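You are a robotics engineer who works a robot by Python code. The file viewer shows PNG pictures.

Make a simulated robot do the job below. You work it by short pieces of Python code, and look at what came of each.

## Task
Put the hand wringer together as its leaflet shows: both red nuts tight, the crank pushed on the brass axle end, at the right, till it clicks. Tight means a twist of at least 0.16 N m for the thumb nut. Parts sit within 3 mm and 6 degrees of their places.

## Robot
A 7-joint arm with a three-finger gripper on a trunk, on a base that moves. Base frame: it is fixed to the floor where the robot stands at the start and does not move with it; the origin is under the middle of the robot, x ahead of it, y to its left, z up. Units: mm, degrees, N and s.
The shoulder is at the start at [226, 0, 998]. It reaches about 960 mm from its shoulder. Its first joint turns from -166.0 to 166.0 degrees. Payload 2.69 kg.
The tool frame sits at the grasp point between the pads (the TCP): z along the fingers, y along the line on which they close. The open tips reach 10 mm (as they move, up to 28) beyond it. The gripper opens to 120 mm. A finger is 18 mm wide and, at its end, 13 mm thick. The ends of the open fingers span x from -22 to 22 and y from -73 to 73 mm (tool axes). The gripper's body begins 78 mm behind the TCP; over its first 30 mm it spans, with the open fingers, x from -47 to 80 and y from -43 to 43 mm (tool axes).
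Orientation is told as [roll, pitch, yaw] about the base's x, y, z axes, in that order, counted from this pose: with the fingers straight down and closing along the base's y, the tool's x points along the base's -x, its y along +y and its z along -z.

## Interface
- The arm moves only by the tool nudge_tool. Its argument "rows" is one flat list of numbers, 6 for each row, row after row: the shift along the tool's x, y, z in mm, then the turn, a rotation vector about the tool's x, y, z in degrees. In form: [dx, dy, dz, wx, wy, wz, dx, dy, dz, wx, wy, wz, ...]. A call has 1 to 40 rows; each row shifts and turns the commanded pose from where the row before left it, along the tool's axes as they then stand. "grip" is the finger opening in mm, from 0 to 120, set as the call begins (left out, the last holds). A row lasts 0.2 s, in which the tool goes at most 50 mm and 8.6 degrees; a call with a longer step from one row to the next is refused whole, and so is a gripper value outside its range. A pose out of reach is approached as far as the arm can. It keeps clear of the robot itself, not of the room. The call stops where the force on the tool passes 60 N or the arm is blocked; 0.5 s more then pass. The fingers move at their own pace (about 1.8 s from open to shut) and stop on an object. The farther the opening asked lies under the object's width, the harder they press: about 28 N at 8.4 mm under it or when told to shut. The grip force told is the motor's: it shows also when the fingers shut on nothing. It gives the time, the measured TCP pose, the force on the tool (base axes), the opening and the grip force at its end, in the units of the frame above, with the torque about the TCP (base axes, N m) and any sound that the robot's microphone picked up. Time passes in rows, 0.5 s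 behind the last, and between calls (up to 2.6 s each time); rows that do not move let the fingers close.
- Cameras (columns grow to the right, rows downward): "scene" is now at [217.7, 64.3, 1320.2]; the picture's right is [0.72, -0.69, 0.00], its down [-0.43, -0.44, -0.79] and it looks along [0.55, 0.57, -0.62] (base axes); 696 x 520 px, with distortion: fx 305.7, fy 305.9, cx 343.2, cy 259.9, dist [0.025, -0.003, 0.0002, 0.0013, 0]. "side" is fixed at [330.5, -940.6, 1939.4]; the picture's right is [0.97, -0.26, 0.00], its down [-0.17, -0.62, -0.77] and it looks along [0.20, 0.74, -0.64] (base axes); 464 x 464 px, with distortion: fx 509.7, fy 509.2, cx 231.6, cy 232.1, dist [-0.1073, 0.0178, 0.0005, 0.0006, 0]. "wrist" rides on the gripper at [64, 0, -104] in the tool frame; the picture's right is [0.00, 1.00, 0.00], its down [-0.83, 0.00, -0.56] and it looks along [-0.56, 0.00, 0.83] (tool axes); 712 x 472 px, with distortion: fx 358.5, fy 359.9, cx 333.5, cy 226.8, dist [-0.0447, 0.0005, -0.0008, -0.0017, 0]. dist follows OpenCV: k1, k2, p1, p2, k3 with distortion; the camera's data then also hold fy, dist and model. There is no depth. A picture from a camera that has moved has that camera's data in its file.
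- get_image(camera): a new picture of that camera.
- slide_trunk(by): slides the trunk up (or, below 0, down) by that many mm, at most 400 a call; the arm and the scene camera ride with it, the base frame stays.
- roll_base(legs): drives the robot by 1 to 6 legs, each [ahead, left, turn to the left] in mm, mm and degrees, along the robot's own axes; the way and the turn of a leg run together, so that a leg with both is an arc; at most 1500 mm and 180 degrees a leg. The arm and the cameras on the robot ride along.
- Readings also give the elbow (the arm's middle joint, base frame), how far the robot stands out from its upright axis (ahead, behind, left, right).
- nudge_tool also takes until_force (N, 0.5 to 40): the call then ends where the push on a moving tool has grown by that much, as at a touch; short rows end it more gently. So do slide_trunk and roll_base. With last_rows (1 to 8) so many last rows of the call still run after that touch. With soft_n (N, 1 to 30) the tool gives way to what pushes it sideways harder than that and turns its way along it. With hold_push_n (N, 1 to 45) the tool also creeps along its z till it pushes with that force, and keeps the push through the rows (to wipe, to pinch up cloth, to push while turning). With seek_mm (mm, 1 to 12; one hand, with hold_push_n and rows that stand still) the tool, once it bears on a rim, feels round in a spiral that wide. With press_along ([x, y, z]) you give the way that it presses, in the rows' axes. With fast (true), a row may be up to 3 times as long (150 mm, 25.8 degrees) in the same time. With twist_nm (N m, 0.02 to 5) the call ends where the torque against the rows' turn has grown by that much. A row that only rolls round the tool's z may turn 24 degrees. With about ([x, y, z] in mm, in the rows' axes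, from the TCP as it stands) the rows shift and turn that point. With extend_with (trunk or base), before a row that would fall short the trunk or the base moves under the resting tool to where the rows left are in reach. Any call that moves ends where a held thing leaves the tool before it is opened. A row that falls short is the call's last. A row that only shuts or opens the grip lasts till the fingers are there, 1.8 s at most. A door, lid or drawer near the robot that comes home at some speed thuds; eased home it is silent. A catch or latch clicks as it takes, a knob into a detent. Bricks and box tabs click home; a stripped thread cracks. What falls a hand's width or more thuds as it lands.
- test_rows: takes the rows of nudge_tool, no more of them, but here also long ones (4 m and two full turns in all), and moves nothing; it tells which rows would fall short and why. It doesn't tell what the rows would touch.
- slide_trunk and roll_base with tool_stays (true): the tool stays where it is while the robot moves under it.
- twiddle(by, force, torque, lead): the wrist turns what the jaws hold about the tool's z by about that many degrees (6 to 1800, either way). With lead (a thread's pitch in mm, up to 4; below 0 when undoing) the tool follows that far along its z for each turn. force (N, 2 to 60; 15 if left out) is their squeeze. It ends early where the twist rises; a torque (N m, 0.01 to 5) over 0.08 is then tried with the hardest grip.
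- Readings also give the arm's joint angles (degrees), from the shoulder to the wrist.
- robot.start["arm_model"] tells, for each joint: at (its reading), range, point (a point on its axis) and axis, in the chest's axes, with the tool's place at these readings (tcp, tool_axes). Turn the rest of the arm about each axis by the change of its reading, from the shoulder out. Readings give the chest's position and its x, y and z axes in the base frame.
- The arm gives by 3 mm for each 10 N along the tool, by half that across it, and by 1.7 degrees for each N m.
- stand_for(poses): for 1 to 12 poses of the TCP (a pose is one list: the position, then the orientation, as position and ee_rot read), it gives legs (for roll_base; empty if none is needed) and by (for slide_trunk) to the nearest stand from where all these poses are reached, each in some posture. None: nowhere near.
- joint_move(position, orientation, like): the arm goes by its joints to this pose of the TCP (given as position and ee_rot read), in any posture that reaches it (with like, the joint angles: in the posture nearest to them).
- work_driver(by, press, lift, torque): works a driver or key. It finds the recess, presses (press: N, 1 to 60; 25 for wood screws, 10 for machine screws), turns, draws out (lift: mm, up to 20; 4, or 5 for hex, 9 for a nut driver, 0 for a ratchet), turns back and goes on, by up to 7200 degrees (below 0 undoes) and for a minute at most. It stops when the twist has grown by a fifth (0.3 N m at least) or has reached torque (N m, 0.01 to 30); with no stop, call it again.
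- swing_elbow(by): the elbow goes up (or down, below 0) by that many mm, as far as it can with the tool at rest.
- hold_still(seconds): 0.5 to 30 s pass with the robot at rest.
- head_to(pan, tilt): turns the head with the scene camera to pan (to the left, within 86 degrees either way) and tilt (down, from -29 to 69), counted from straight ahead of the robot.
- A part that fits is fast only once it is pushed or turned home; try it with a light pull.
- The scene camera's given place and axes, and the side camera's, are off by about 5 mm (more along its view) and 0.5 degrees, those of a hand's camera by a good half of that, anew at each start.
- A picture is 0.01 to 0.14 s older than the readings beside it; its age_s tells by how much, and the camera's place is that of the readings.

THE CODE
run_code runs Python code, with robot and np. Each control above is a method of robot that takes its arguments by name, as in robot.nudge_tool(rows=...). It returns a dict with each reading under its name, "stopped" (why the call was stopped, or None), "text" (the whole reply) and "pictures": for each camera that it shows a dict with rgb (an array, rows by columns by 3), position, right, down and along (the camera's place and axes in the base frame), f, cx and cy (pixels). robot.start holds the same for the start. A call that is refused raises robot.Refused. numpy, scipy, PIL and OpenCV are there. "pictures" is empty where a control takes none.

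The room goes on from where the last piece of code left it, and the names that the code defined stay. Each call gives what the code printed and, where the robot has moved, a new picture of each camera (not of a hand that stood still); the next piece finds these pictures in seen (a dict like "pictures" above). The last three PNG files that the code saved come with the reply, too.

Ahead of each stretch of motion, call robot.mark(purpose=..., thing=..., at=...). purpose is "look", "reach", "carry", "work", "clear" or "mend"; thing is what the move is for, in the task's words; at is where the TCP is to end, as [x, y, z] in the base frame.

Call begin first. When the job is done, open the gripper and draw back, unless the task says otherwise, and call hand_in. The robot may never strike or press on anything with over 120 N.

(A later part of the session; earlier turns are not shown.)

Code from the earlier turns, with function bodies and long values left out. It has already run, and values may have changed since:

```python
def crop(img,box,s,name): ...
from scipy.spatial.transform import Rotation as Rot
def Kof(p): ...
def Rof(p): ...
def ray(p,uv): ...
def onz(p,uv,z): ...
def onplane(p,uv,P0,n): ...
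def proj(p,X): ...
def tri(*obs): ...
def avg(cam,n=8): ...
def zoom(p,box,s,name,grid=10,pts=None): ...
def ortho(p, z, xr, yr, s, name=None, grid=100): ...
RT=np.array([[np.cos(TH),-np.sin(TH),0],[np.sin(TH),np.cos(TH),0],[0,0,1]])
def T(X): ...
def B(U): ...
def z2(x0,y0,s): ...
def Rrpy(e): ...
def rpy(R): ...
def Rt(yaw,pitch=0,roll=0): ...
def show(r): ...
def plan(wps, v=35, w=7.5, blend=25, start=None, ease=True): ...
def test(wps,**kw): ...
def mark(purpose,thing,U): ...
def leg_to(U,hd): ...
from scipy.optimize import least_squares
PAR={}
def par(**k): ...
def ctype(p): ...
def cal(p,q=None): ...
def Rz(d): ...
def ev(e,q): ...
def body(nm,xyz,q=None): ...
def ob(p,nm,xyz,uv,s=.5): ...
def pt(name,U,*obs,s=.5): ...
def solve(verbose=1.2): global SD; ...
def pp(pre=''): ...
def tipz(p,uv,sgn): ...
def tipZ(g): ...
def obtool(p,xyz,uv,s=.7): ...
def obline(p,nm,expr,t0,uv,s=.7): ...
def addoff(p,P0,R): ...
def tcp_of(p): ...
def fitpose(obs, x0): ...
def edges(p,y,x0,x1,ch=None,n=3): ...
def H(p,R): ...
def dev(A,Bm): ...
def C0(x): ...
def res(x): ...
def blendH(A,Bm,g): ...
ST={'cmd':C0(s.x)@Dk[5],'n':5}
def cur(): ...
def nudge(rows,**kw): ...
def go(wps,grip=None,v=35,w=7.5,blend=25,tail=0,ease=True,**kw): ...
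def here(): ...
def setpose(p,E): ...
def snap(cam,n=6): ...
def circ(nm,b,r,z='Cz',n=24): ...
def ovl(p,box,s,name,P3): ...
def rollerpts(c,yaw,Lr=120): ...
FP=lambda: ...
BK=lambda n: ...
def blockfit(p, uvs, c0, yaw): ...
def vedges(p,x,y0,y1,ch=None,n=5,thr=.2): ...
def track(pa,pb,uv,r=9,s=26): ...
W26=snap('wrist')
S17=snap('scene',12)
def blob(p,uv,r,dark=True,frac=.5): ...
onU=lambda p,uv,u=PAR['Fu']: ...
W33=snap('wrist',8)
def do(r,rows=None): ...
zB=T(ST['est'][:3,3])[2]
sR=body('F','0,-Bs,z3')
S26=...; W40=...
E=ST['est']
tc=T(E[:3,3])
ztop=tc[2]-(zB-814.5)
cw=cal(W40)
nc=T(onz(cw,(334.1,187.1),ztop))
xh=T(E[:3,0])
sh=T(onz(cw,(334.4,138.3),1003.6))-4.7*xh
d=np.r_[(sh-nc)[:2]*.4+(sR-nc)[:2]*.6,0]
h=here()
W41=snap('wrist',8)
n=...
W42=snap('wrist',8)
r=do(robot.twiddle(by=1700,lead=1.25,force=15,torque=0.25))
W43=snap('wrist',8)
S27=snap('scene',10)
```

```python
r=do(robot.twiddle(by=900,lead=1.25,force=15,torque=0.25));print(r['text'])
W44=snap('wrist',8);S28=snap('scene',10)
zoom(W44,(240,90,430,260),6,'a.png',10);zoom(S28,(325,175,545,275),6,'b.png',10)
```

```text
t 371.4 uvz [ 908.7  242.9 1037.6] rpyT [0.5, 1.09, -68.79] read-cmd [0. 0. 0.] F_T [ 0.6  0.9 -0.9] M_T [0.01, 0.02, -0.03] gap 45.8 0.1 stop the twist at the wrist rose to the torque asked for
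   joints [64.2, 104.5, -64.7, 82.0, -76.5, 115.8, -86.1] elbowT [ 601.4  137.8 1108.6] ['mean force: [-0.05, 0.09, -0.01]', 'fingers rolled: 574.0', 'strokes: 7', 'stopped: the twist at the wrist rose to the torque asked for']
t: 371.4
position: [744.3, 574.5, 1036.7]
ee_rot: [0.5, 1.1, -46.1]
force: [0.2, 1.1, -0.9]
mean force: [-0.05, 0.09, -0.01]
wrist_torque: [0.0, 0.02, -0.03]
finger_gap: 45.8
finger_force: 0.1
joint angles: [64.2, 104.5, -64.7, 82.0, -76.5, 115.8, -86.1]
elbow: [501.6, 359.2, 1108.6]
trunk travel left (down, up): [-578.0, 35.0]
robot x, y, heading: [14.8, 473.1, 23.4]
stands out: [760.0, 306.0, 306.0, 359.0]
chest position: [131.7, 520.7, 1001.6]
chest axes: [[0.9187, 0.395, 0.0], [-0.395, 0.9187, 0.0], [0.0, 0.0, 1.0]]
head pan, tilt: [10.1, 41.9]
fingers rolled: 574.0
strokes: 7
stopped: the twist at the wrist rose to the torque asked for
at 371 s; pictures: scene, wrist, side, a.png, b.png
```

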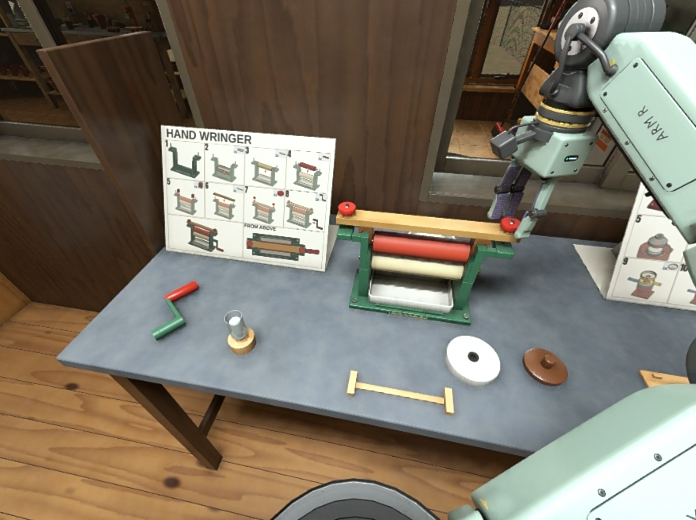

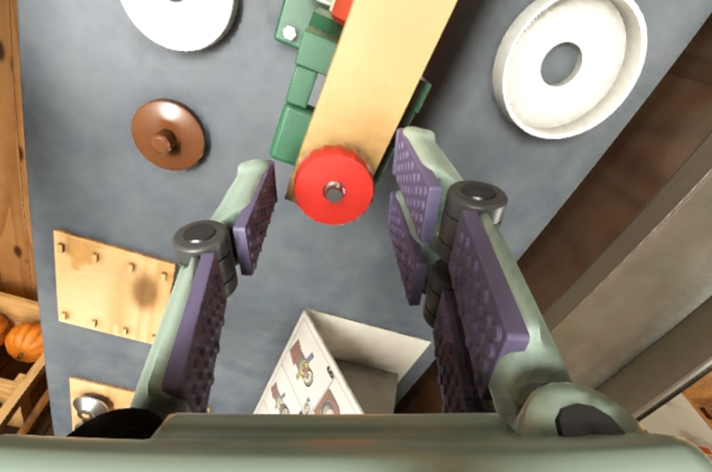

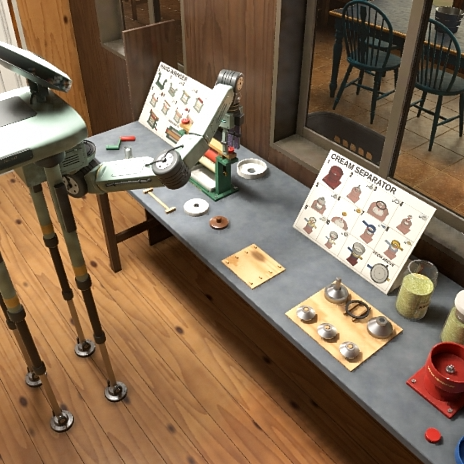

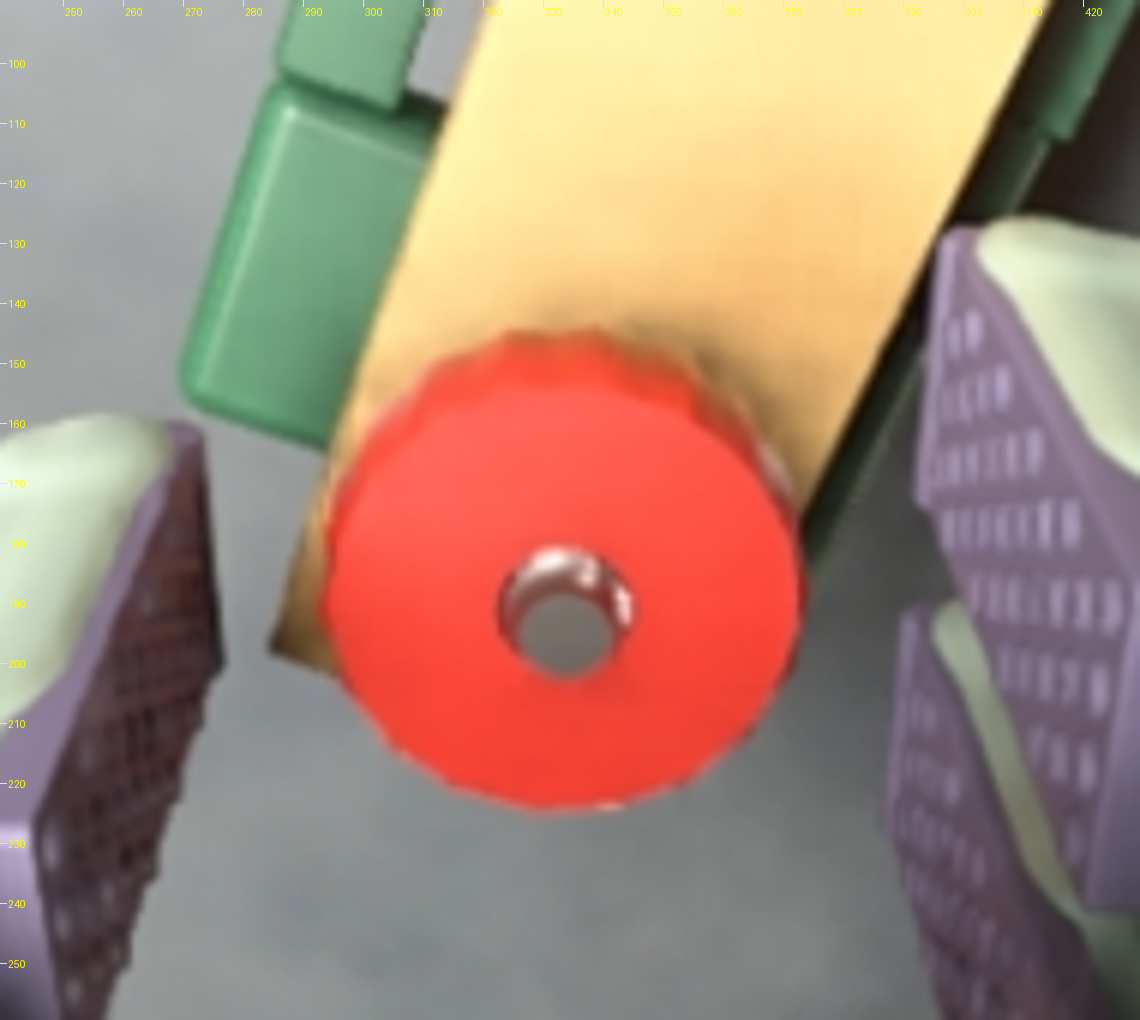

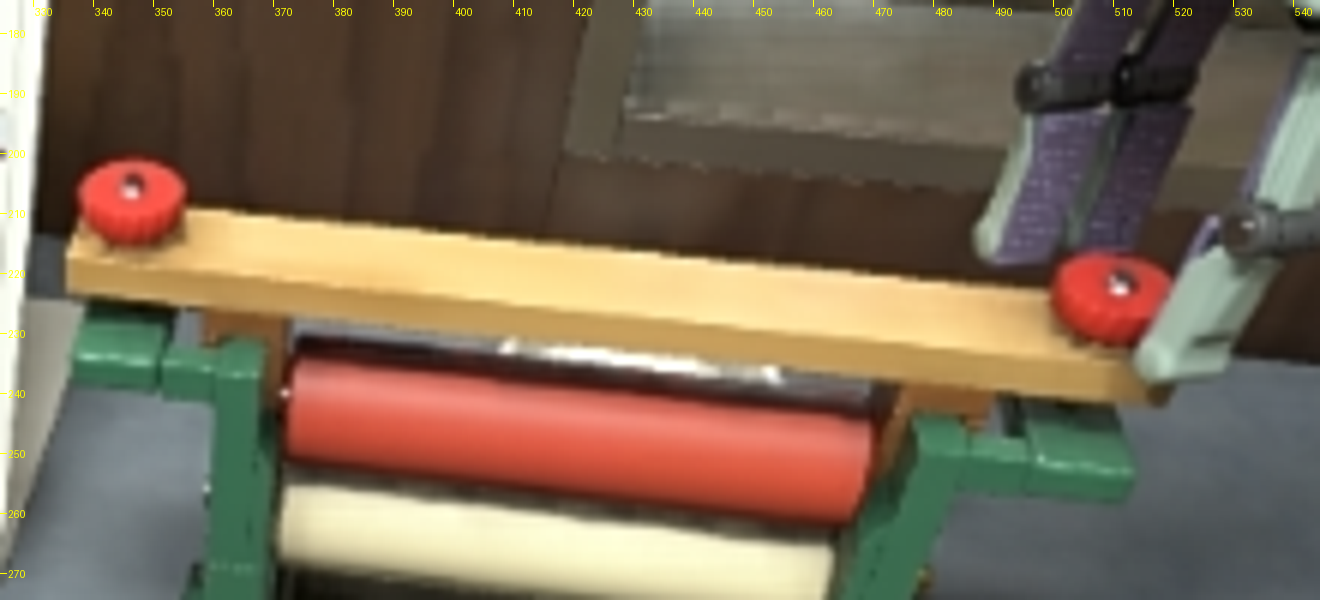

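```python
def Rax(x,z):
    x=np.array(x,float);z=np.array(z,float);z/=np.linalg.norm(z);x=x-z*(x@z);x/=np.linalg.norm(x);return RT@np.c_[x,np.cross(z,x),z]
ax=Rz(PAR['Fy'])@[0,-1,0]
def Rins(tau): return Rax(ax,Rz(PAR['Fy'])@[np.sin(np.radians(tau)),0,-np.cos(np.radians(tau))])
def longrows(wps):
    p,R=cur();rows=[]
    for q,Q in wps:
        Q=R if Q is None else Q;q=B(q);rows+=list(R.T@(q-p))+list(Rot.from_matrix(R.T@Q).as_rotvec(degrees=True));p,R=q,Q
    return [float(x) for x in rows]
h=here();hc=np.array([735,845.])
zax=PAR['zs']+5.5
def tcp_ins(b,tau,zh=20): R=Rins(tau);return body('F',(0,b,zax))-T(R[:,2])*zh
seq=[([h[0]-5,h[1],1068],Rt(-70)),([780,480,1075],Rt(-140)),([*hc,990],Rt(141.5)),([*hc,831],None),([*hc,990],None),([730,560,1020],Rt(115)),([760,260,1000],Rins(25)),([800,205,940],Rins(72)),(tcp_ins(-175,72),None),(tcp_ins(-145,72),None)]
print(robot.test_rows(rows=longrows(seq))['text'])
zoom(W26,(0,0,270,130),4.5,'a.png',10);zoom(W33,(560,125,712,245),7,'b.png',10)
```

```text
every row is in reach
at 371 s; pictures: scene, wrist, side, a.png, b.png
```

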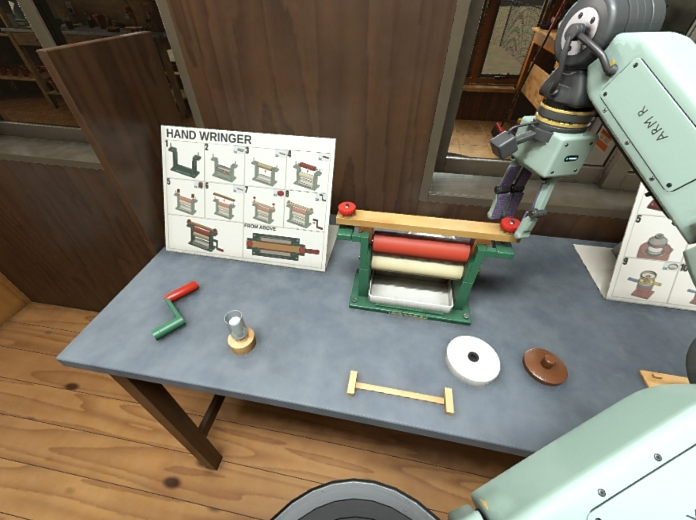

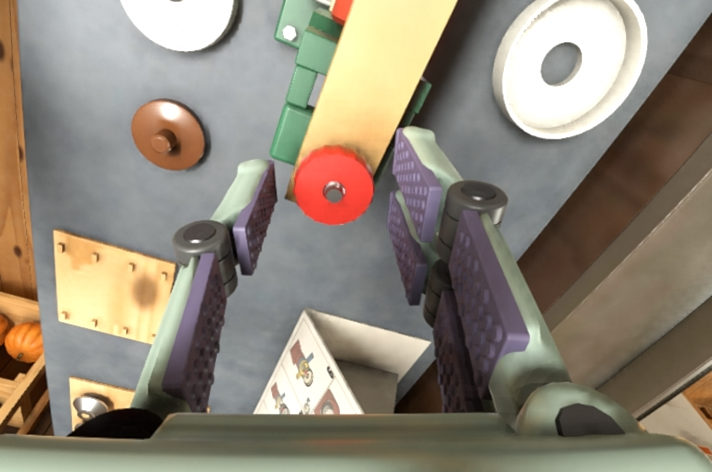

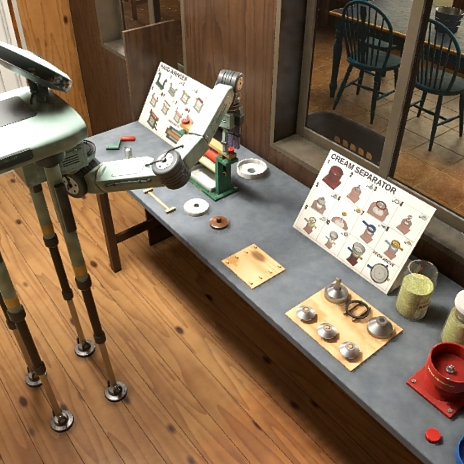

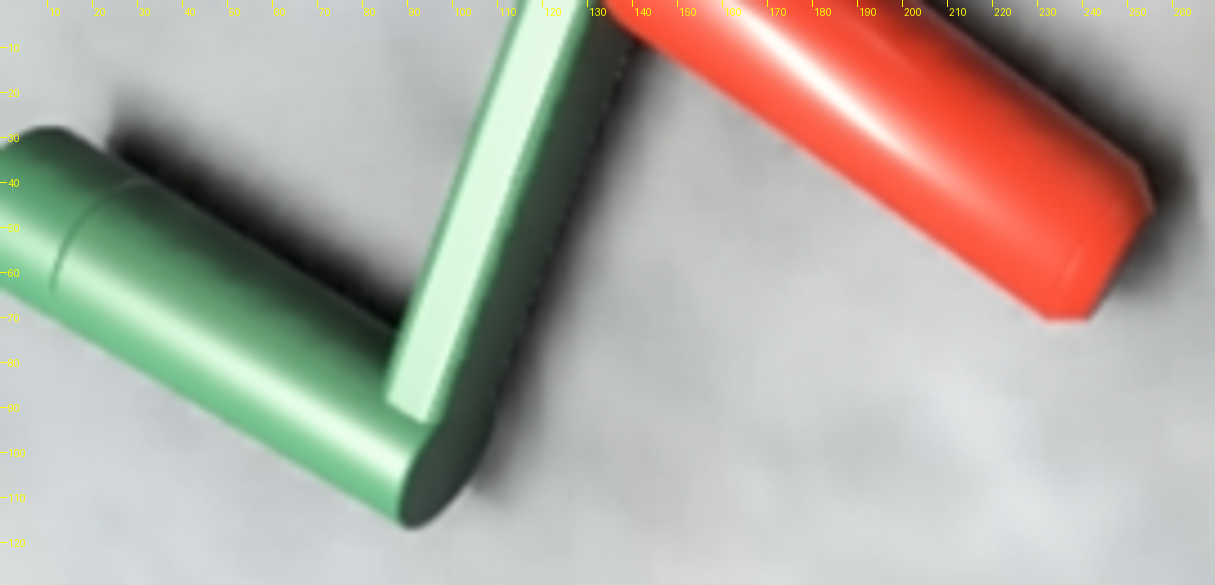

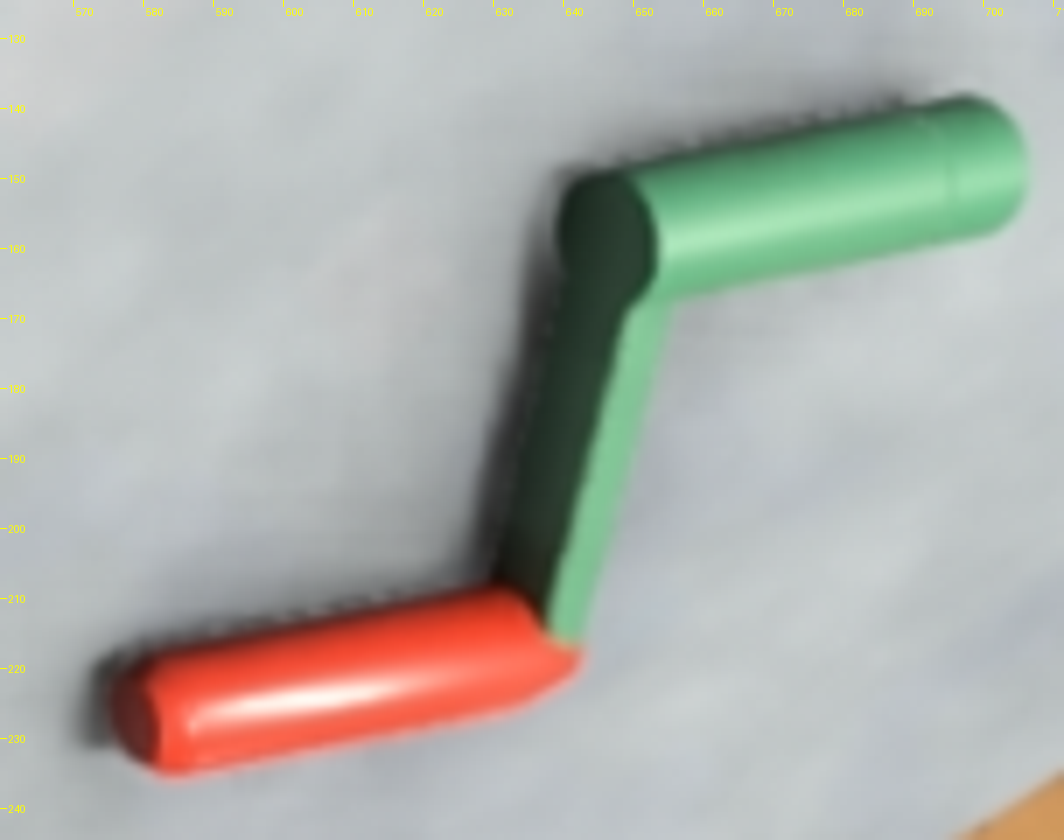

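```python
k=z2(560,125,7);k2=z2(0,0,4.5)
e1=T(onz(cal(W33),k(608,238),811));o1=T(onz(cal(W33),k(978,165),811));e2=T(onz(cal(W26),k2(447,462),811));print(e1,o1,e2)
dirh=(e1-o1)/np.linalg.norm(e1-o1);yawh=np.degrees(np.arctan2(-dirh[1],-dirh[0]));hc=((e1+e2)/2-dirh*23)[:2];print(yawh,hc,np.linalg.norm(e1-o1))
yawh=(yawh+141.5)/2
h=here()
wp=[([h[0]-4,h[1],1070],Rt(-70)),([780,480,1075],Rt(-140)),([*hc,985],Rt(yawh)),([*hc,885],None)]
t_=robot.test_rows(rows=plan([(B(p),R) for p,R in wp],v=40,w=8,blend=18))['text'];print(t_)
if t_.startswith('every'):
    mark('clear','red nut (right)',[h[0],h[1],1070]);mark('reach','crank',[*hc,831])
    go(wp,v=40,w=8,blend=18,grip=40)
    W45=snap('wrist',8);S29=snap('scene',8)
    zoom(W45,(130,0,430,260),4,'a.png',10)
```

```text
[752.4 830.9 811. ] [706.3 865.3 811. ] [752.9 829.9 811. ]
143.23460963908704 [734.2 844.2] 57.509782906806585
every row is in reach
t 376.5 uvz [735.6 843.5 883.6] rpyT [0.14, 0.03, 142.47] read-cmd [ 0.9 -0.4 -0.9] F_T [ 0.3 -0.2  0.3] M_T [-0.02, 0.03, -0.01] gap 40.3 0.0 stop None
   joints [-2.4, 106.3, -87.2, 96.5, -73.3, 90.9, 137.5] elbowT [ 761.1  488.1 1106.3] ["joints allow a turn about the tool's z of: [40.0, -310.0]"]
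at 377 s; pictures: scene, wrist, side, a.png
```

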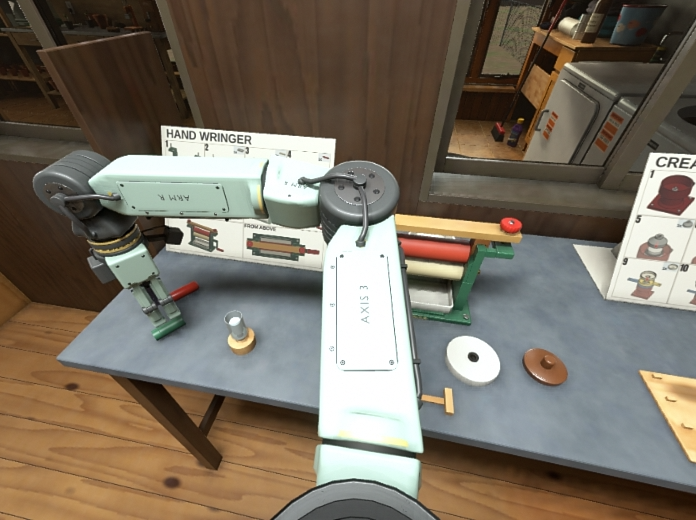

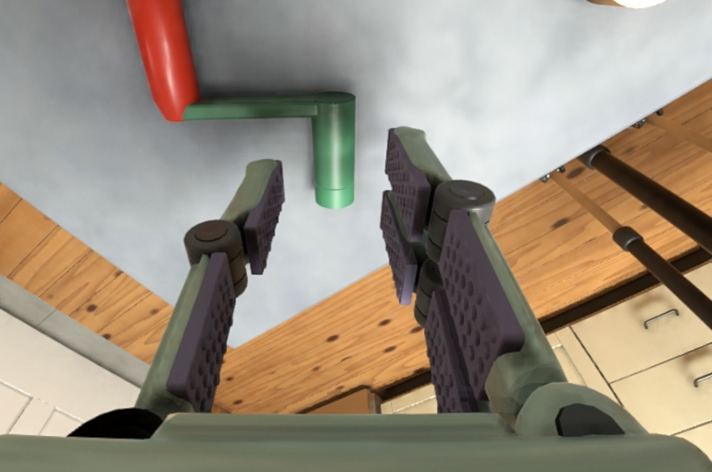

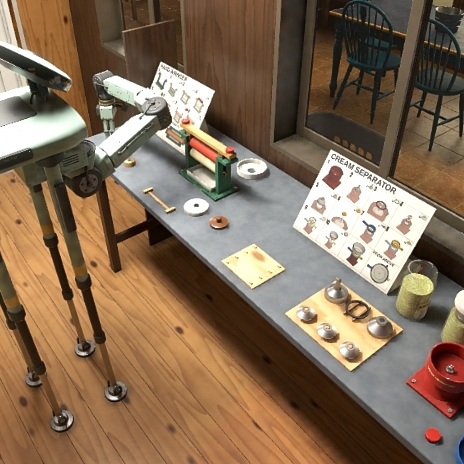

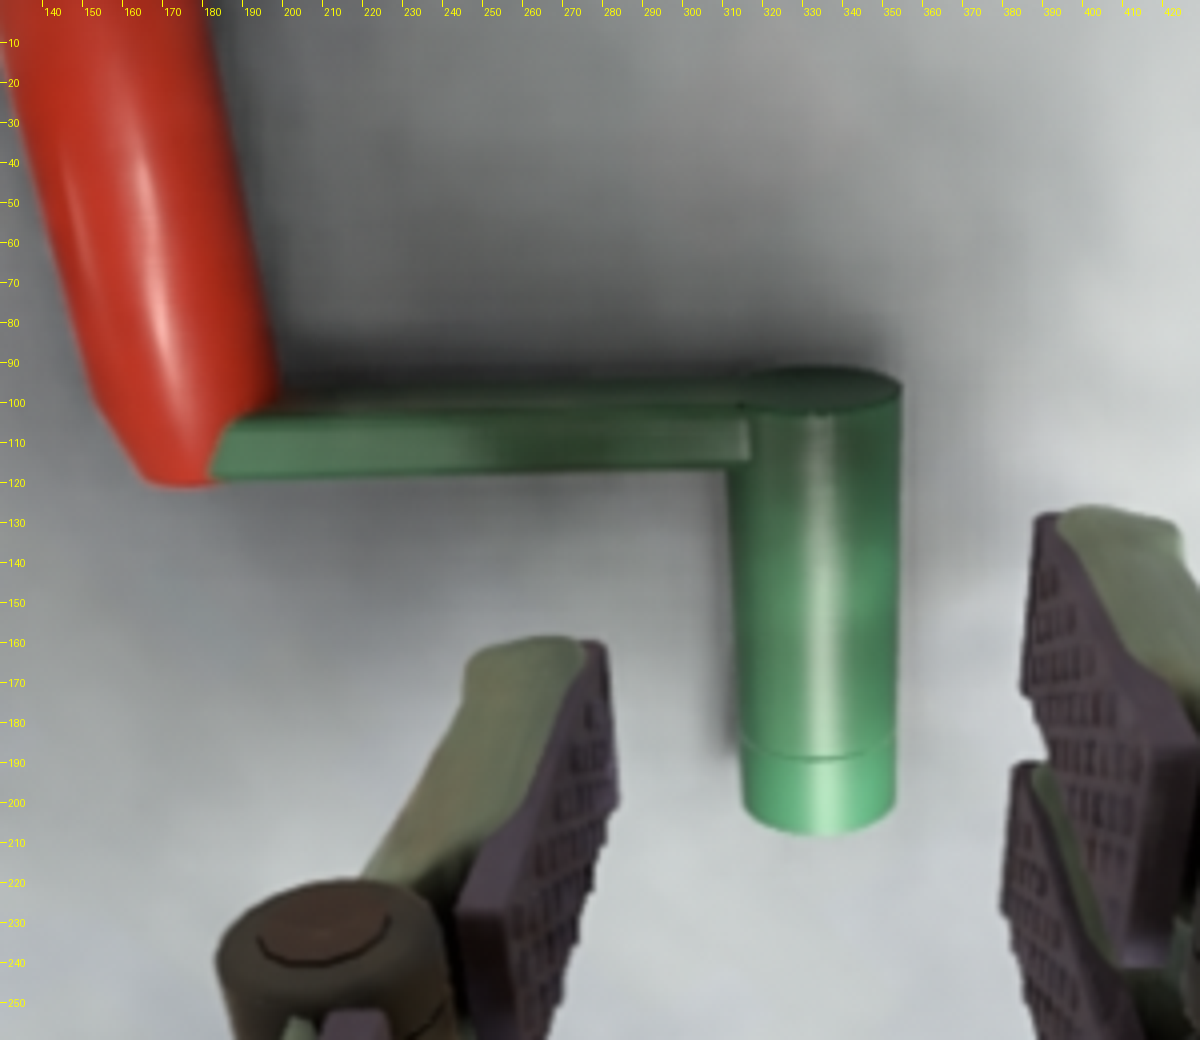

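```python
cw=cal(W45);zh_=PAR['zt']+10.4
e=T(onz(cw,(333.6,96.5),zh_));o=T(onz(cw,(334.2,198.3),zh_));ar=T(onz(cw,(190,111.5),zh_+6));ar0=T(onz(cw,(310,108.5),zh_+6))
y1=np.degrees(np.arctan2(*(o-e)[[1,0]]));y2=np.degrees(np.arctan2(*(ar-ar0)[[1,0]]))+90
print(e,o,np.linalg.norm(e-o),y1,y2,'dia',np.linalg.norm(T(onz(cw,(355,96.5),zh_))-T(onz(cw,(312.3,96.5),zh_))))
yawh=.6*y1+.4*y2;g=e+(o-e)/np.linalg.norm(o-e)*22;print(g,yawh)
go([([g[0],g[1],865],Rt(yawh)),([g[0],g[1],831.5],None)],v=18,blend=5)
nudge([0]*6,grip=8)
W46=snap('wrist',8);zoom(W46,(130,60,430,320),4,'a.png',10)
```

```text
[752.  830.4 810.9] [707.3 863.9 810.9] 55.88831872413962 143.1057485194487 143.86012092810677 dia 20.5741265728267
[734.4 843.6 810.9] 143.40749748291194
t 377.7 uvz [735.1 843.9 831.5] rpyT [0.05, -0.06, 143.18] read-cmd [ 0.6  0.3 -0. ] F_T [ 0.6 -0.   0.3] M_T [-0.03, -0.01, -0.01] gap 40.3 0.1 stop None
   joints [-2.4, 102.9, -91.6, 98.7, -77.4, 86.6, 138.1] elbowT [ 771.3  482.3 1081.2] ["joints allow a turn about the tool's z of: [40.0, -310.0]"]
t 378.7 uvz [735.1 843.9 831.5] rpyT [0.04, -0.0, 143.15] read-cmd [0.6 0.2 0. ] F_T [0.4 0.3 0. ] M_T [-0.02, -0.04, 0.03] gap 22.0 28.0 stop None
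   joints [-2.4, 102.9, -91.6, 98.8, -77.4, 86.6, 138.2] elbowT [ 771.3  482.3 1081.2] ['mean force: [-0.04, 0.15, 0.18]', "joints allow a turn about the tool's z of: [40.0, -310.0]"]
at 379 s; pictures: scene, wrist, side, a.png
```

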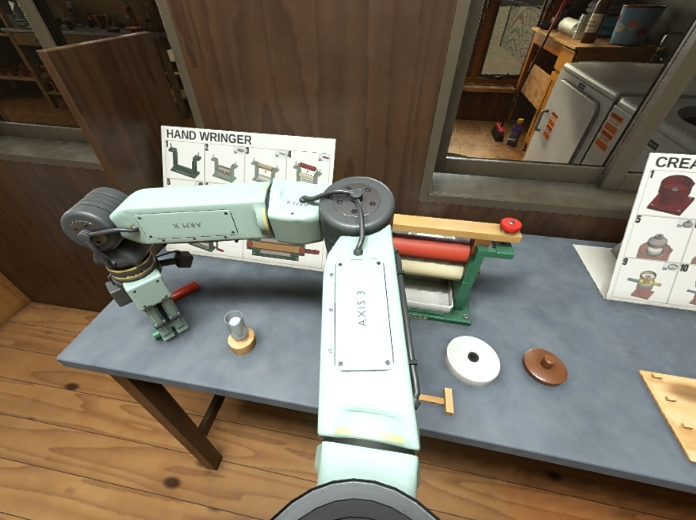

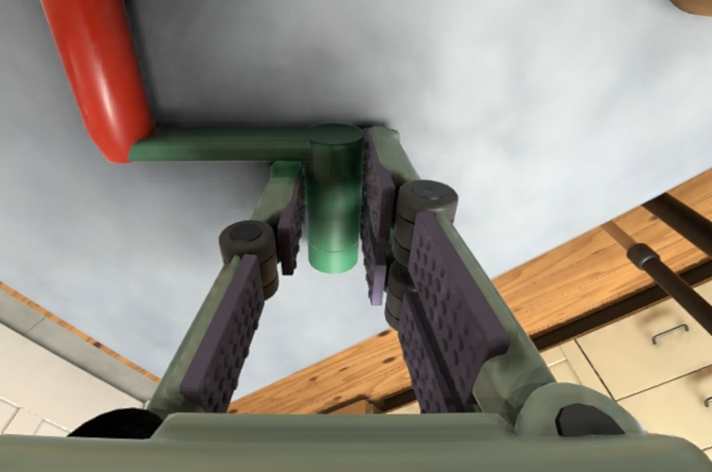

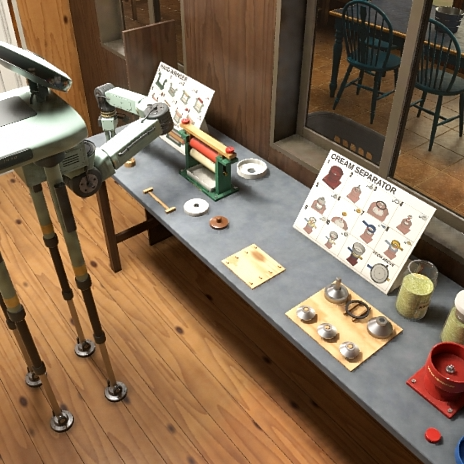

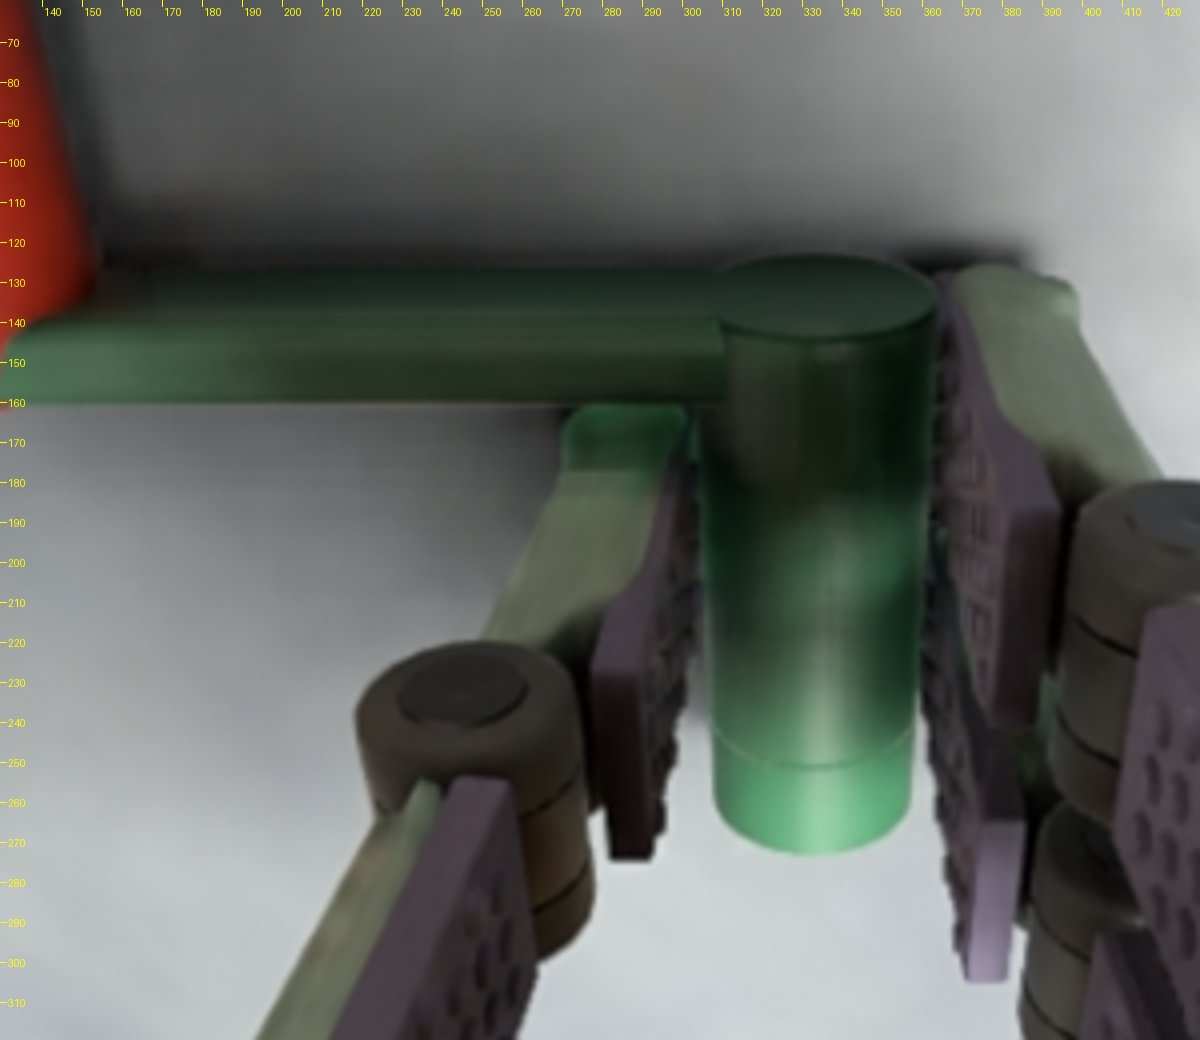

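```python
def hubfit(p,cl,hw1,op,hw2,far,r=10.5):
    # closed end: centre and half width; open end: column, half width, far edge row -> ends in the tool frame
    P0,R=p['tcp'];c=cal(p);t=np.linspace(0,2*np.pi,90)
    def ring(x): return proj(c,P0+(np.array(x)+r*np.c_[0*t,np.cos(t),np.sin(t)])@R.T)
    def res(x):
        a=ring(x[:3]);b=ring(x[3:])
        return [(a[:,0].max()+a[:,0].min())/2-cl[0],(a[:,1].max()+a[:,1].min())/2-cl[1],(np.ptp(a[:,0])/2-hw1)*.5,(b[:,0].max()+b[:,0].min())/2-op,(np.ptp(b[:,0])/2-hw2)*.5,b[:,1].max()-far,(x[2]-20.5)/1.2,(x[5]-x[2])/.4]
    s=least_squares(res,[22,0,20,-34,0,20]);print(np.round(s.fun,2));return s.x
HB=hubfit(W46,(333.3,133.6),30.3,332.6,24.7,273);print(np.round(HB,2))
TAU=72;RI=Rins(TAU)
def tcp_for(b):  # hub's open end at b on the axle's line
    return body('F',(0,b,zax))-T(RI@HB[3:])
tgt=tcp_for(-141);print(tgt)
h=here()
wp=[([h[0],h[1],985],None),([730,560,1020],Rt(115)),([760,260,1000],Rins(25)),([815,tgt[1],930],RI),(tgt,None)]
rows=plan([(B(p),R) for p,R in wp],v=36,w=7.5,blend=30);print(len(rows)/6)
t_=robot.test_rows(rows=rows)['text'];print(t_)
if t_.startswith('every'):
    mark('carry','crank',tcp_for(-121))
    nudge(rows)
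    W47=snap('wrist',8);S30=snap('scene',8)
    zoom(W47,(200,100,470,400),4,'a.png',10)
```

```text
[ 0.  -0.  -0.5  0.  -0.6 -0.  -0.1 -0. ]
[ 21.2   0.1  20.3 -35.5   0.1  20.3]
[890.1 205.7 906.5]
32.0
every row is in reach
t 385.5 uvz [889.5 205.8 906.5] rpyT [-72.16, 0.02, 90.22] read-cmd [-0.6  0.1  0. ] F_T [ 0.4  0.7 -2.3] M_T [0.04, 0.05, 0.03] gap 22.0 27.6 stop None
   joints [107.0, 47.0, -74.0, 136.5, -131.0, 58.6, 103.2] elbowT [377.5 163.8 761.1] ["joints allow a turn about the tool's z of: [90.0, -340.0]"]
at 385 s; pictures: scene, wrist, side, a.png
```

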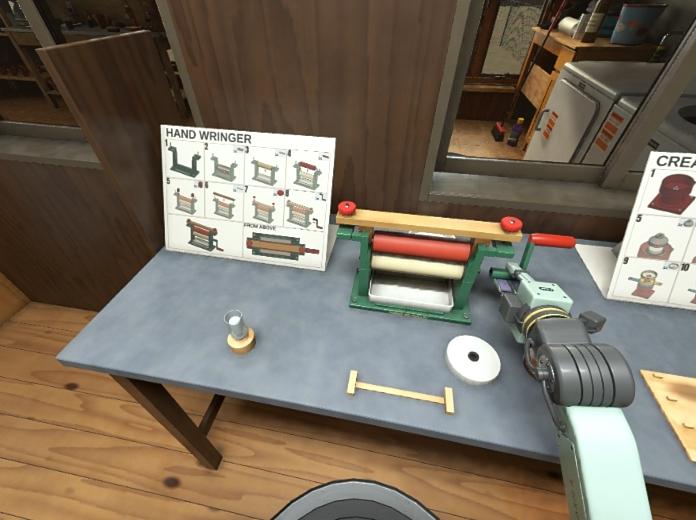

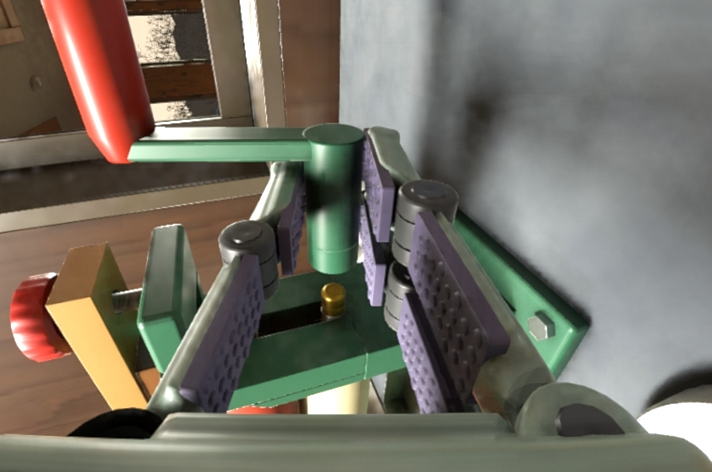

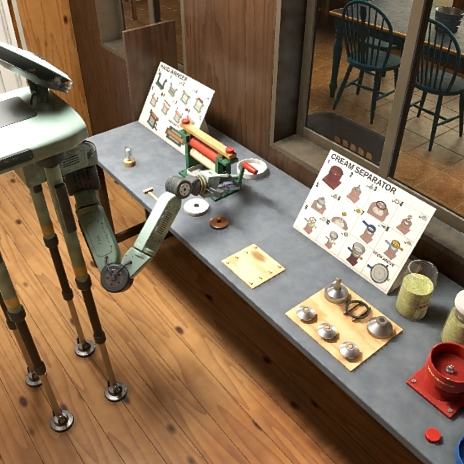

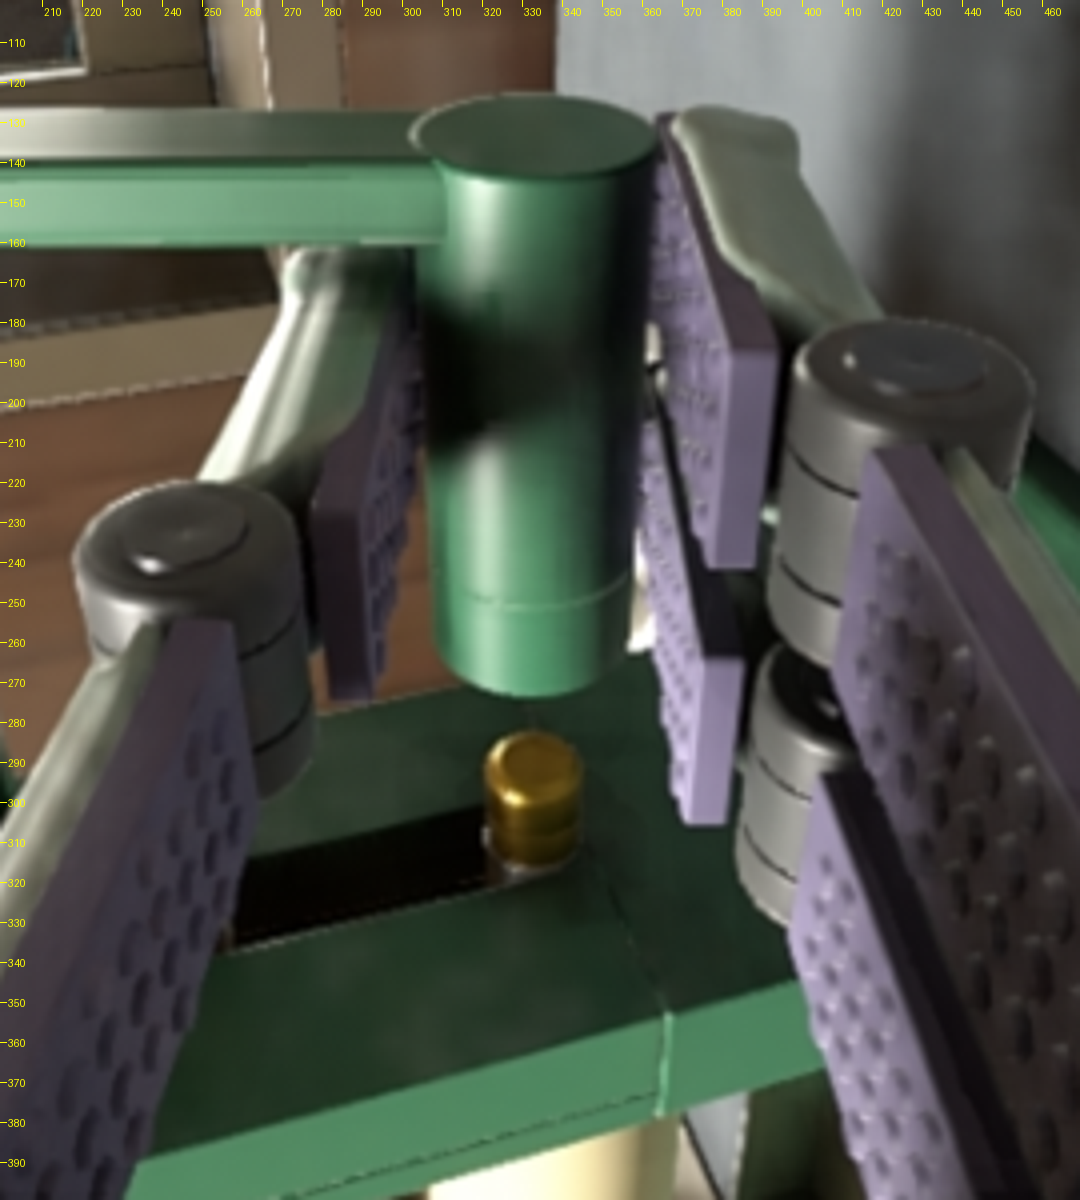

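```python
k=z2(200,100,4)
FQ=[body('F',x) for x in ['-A1,-Bo,zs','-A1,-Bi,zs','-As,-Bsc,z1+2','0,-Bo,zs+5.5','0,-121,zs+5.5','-Asl,-Bo,zs+30','Asl,-Bo,zs+30','-A1,-Bf,z2','A1,-Bf,z2','A1,-Bo,zs']]
print(proj(cal(W47),B(FQ)))
ovl(W47,(290,255,390,385),9,'a.png',FQ+[body('F',(5.8*np.cos(t),-121,zax+5.8*np.sin(t))) for t in np.linspace(0,6.28,16)])
ovl(W47,(500,290,600,370),8,'b.png',FQ)
P0,R=S30['tcp']
HP=[T(P0+R@(HB[:3]+10.5*np.array([0,np.cos(t),np.sin(t)]))) for t in np.linspace(0,6.28,16)]+[T(P0+R@(HB[3:]+10.5*np.array([0,np.cos(t),np.sin(t)]))) for t in np.linspace(0,6.28,16)]
ovl(S30,(460,235,550,305),12,'c.png',HP+FQ)
```

```text
[[364.6 352.6]
 [362.2 377.9]
 [537.3 326.8]
 [332.1 307.4]
 [332.2 289.2]
 [286.4 329. ]
 [281.  309.1]
 [132.  326. ]
 [150.2 225.1]
 [325.5 268.1]]
at 385 s; pictures: a.png, b.png, c.png
```

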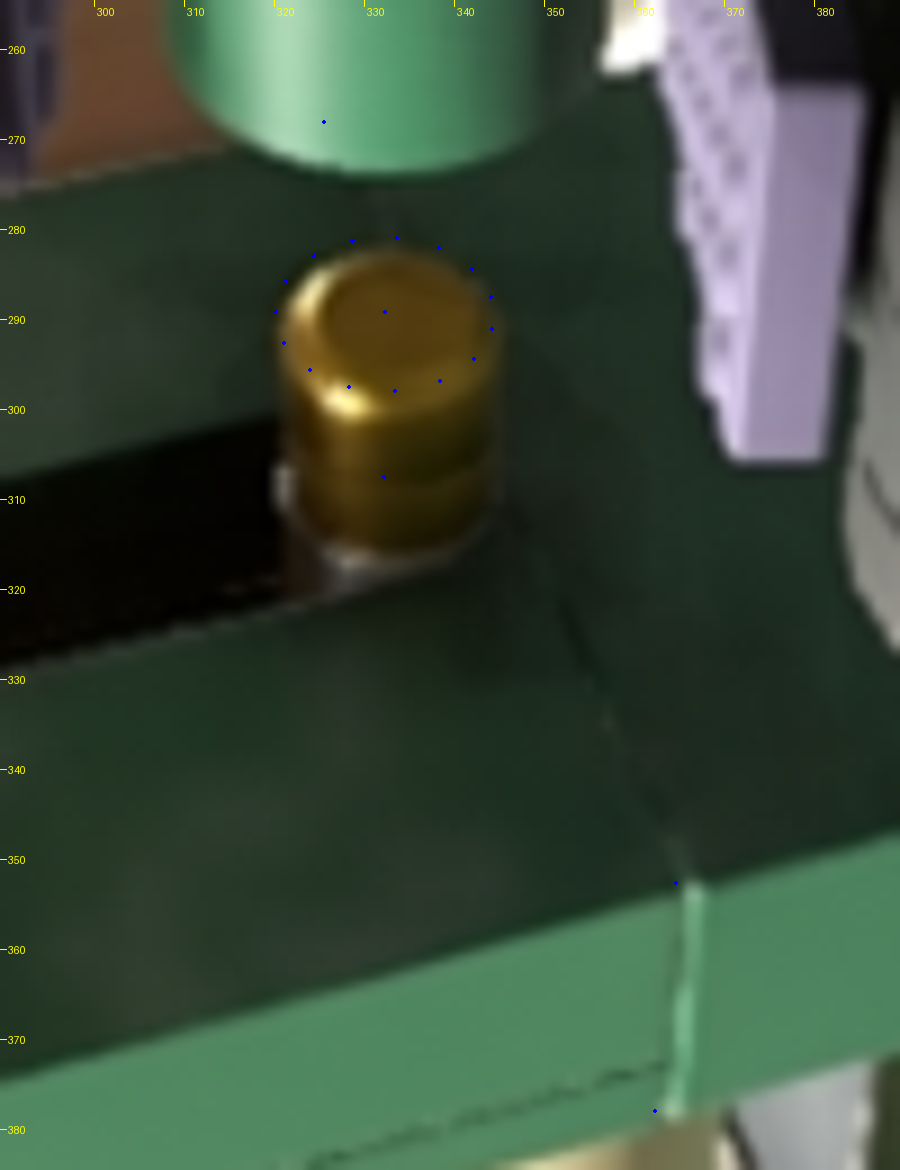

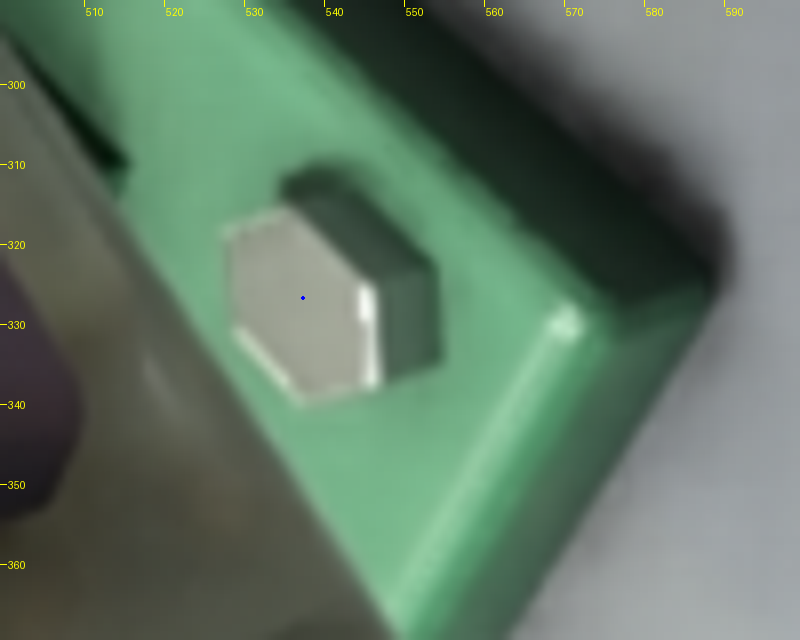

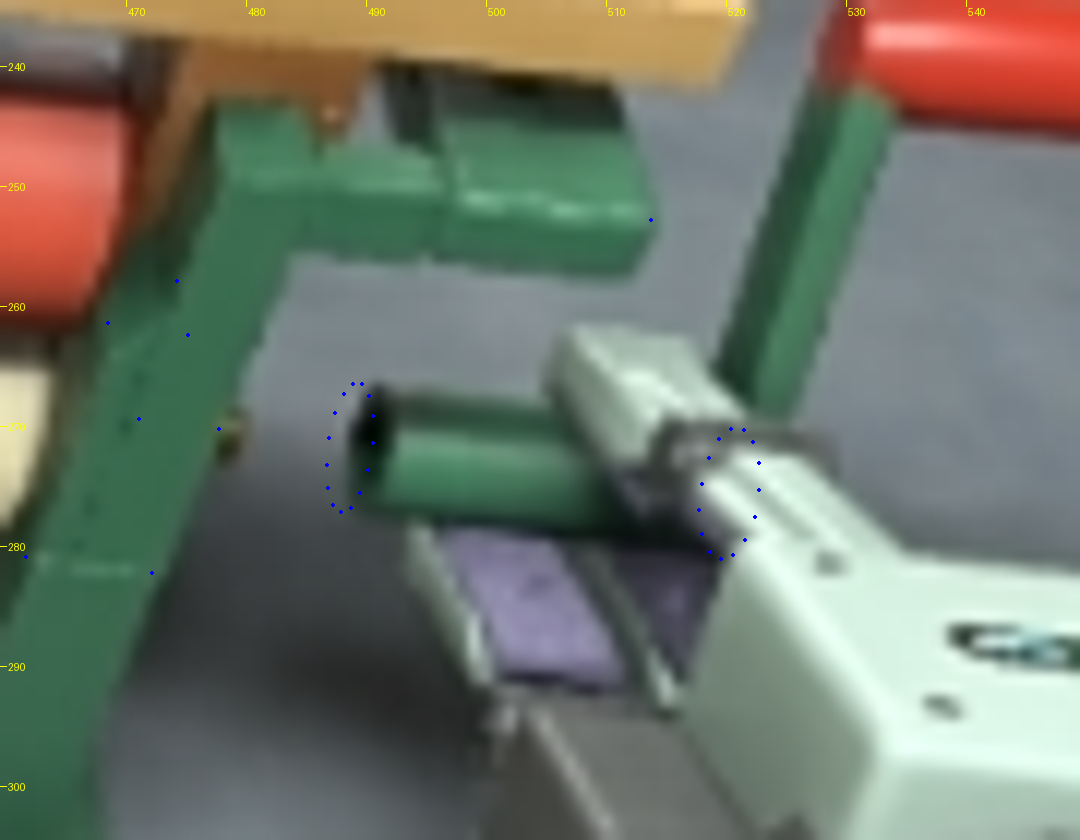

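```python
HB=hubfit(W47,(333.0,133.6),30.5,332.5,24.7,273.5,r=11);print(np.round(HB,2))
mark('work','crank',tcp_for(-110))
h0=here();P0,R=cur();step=T(R[:,2])*.3
go([(h0+step-ax*8,None),(h0+step-ax*37,None)],v=3,blend=1,ease=False,until_force=10)
print('travel',T(ST['est'][:3,3])-h0)
W48=snap('wrist',8);zoom(W48,(250,200,420,360),6,'a.png',10)
```

```text
[ 0.   0.   0.1  0.  -0.  -0.   0.  -0. ]
[ 21.2  -0.   20.5 -35.5  -0.   20.5]
t 388.4 uvz [889.4 237.2 906.2] rpyT [-72.08, 0.06, 89.94] read-cmd [-0.7 -5.5 -0.2] F_T [ 0.6 -6.5 -0.5] M_T [0.01, 0.06, 0.07] gap 22.0 28.3 stop None
   joints [105.0, 45.2, -75.7, 140.4, -137.1, 61.8, 107.7] elbowT [388.1 168.7 753.5] ["joints allow a turn about the tool's z of: [80.0, -340.0]", 'heard: snap']
travel [-0.5 31.5 -0.3]
at 388 s; pictures: scene, wrist, side, a.png
```

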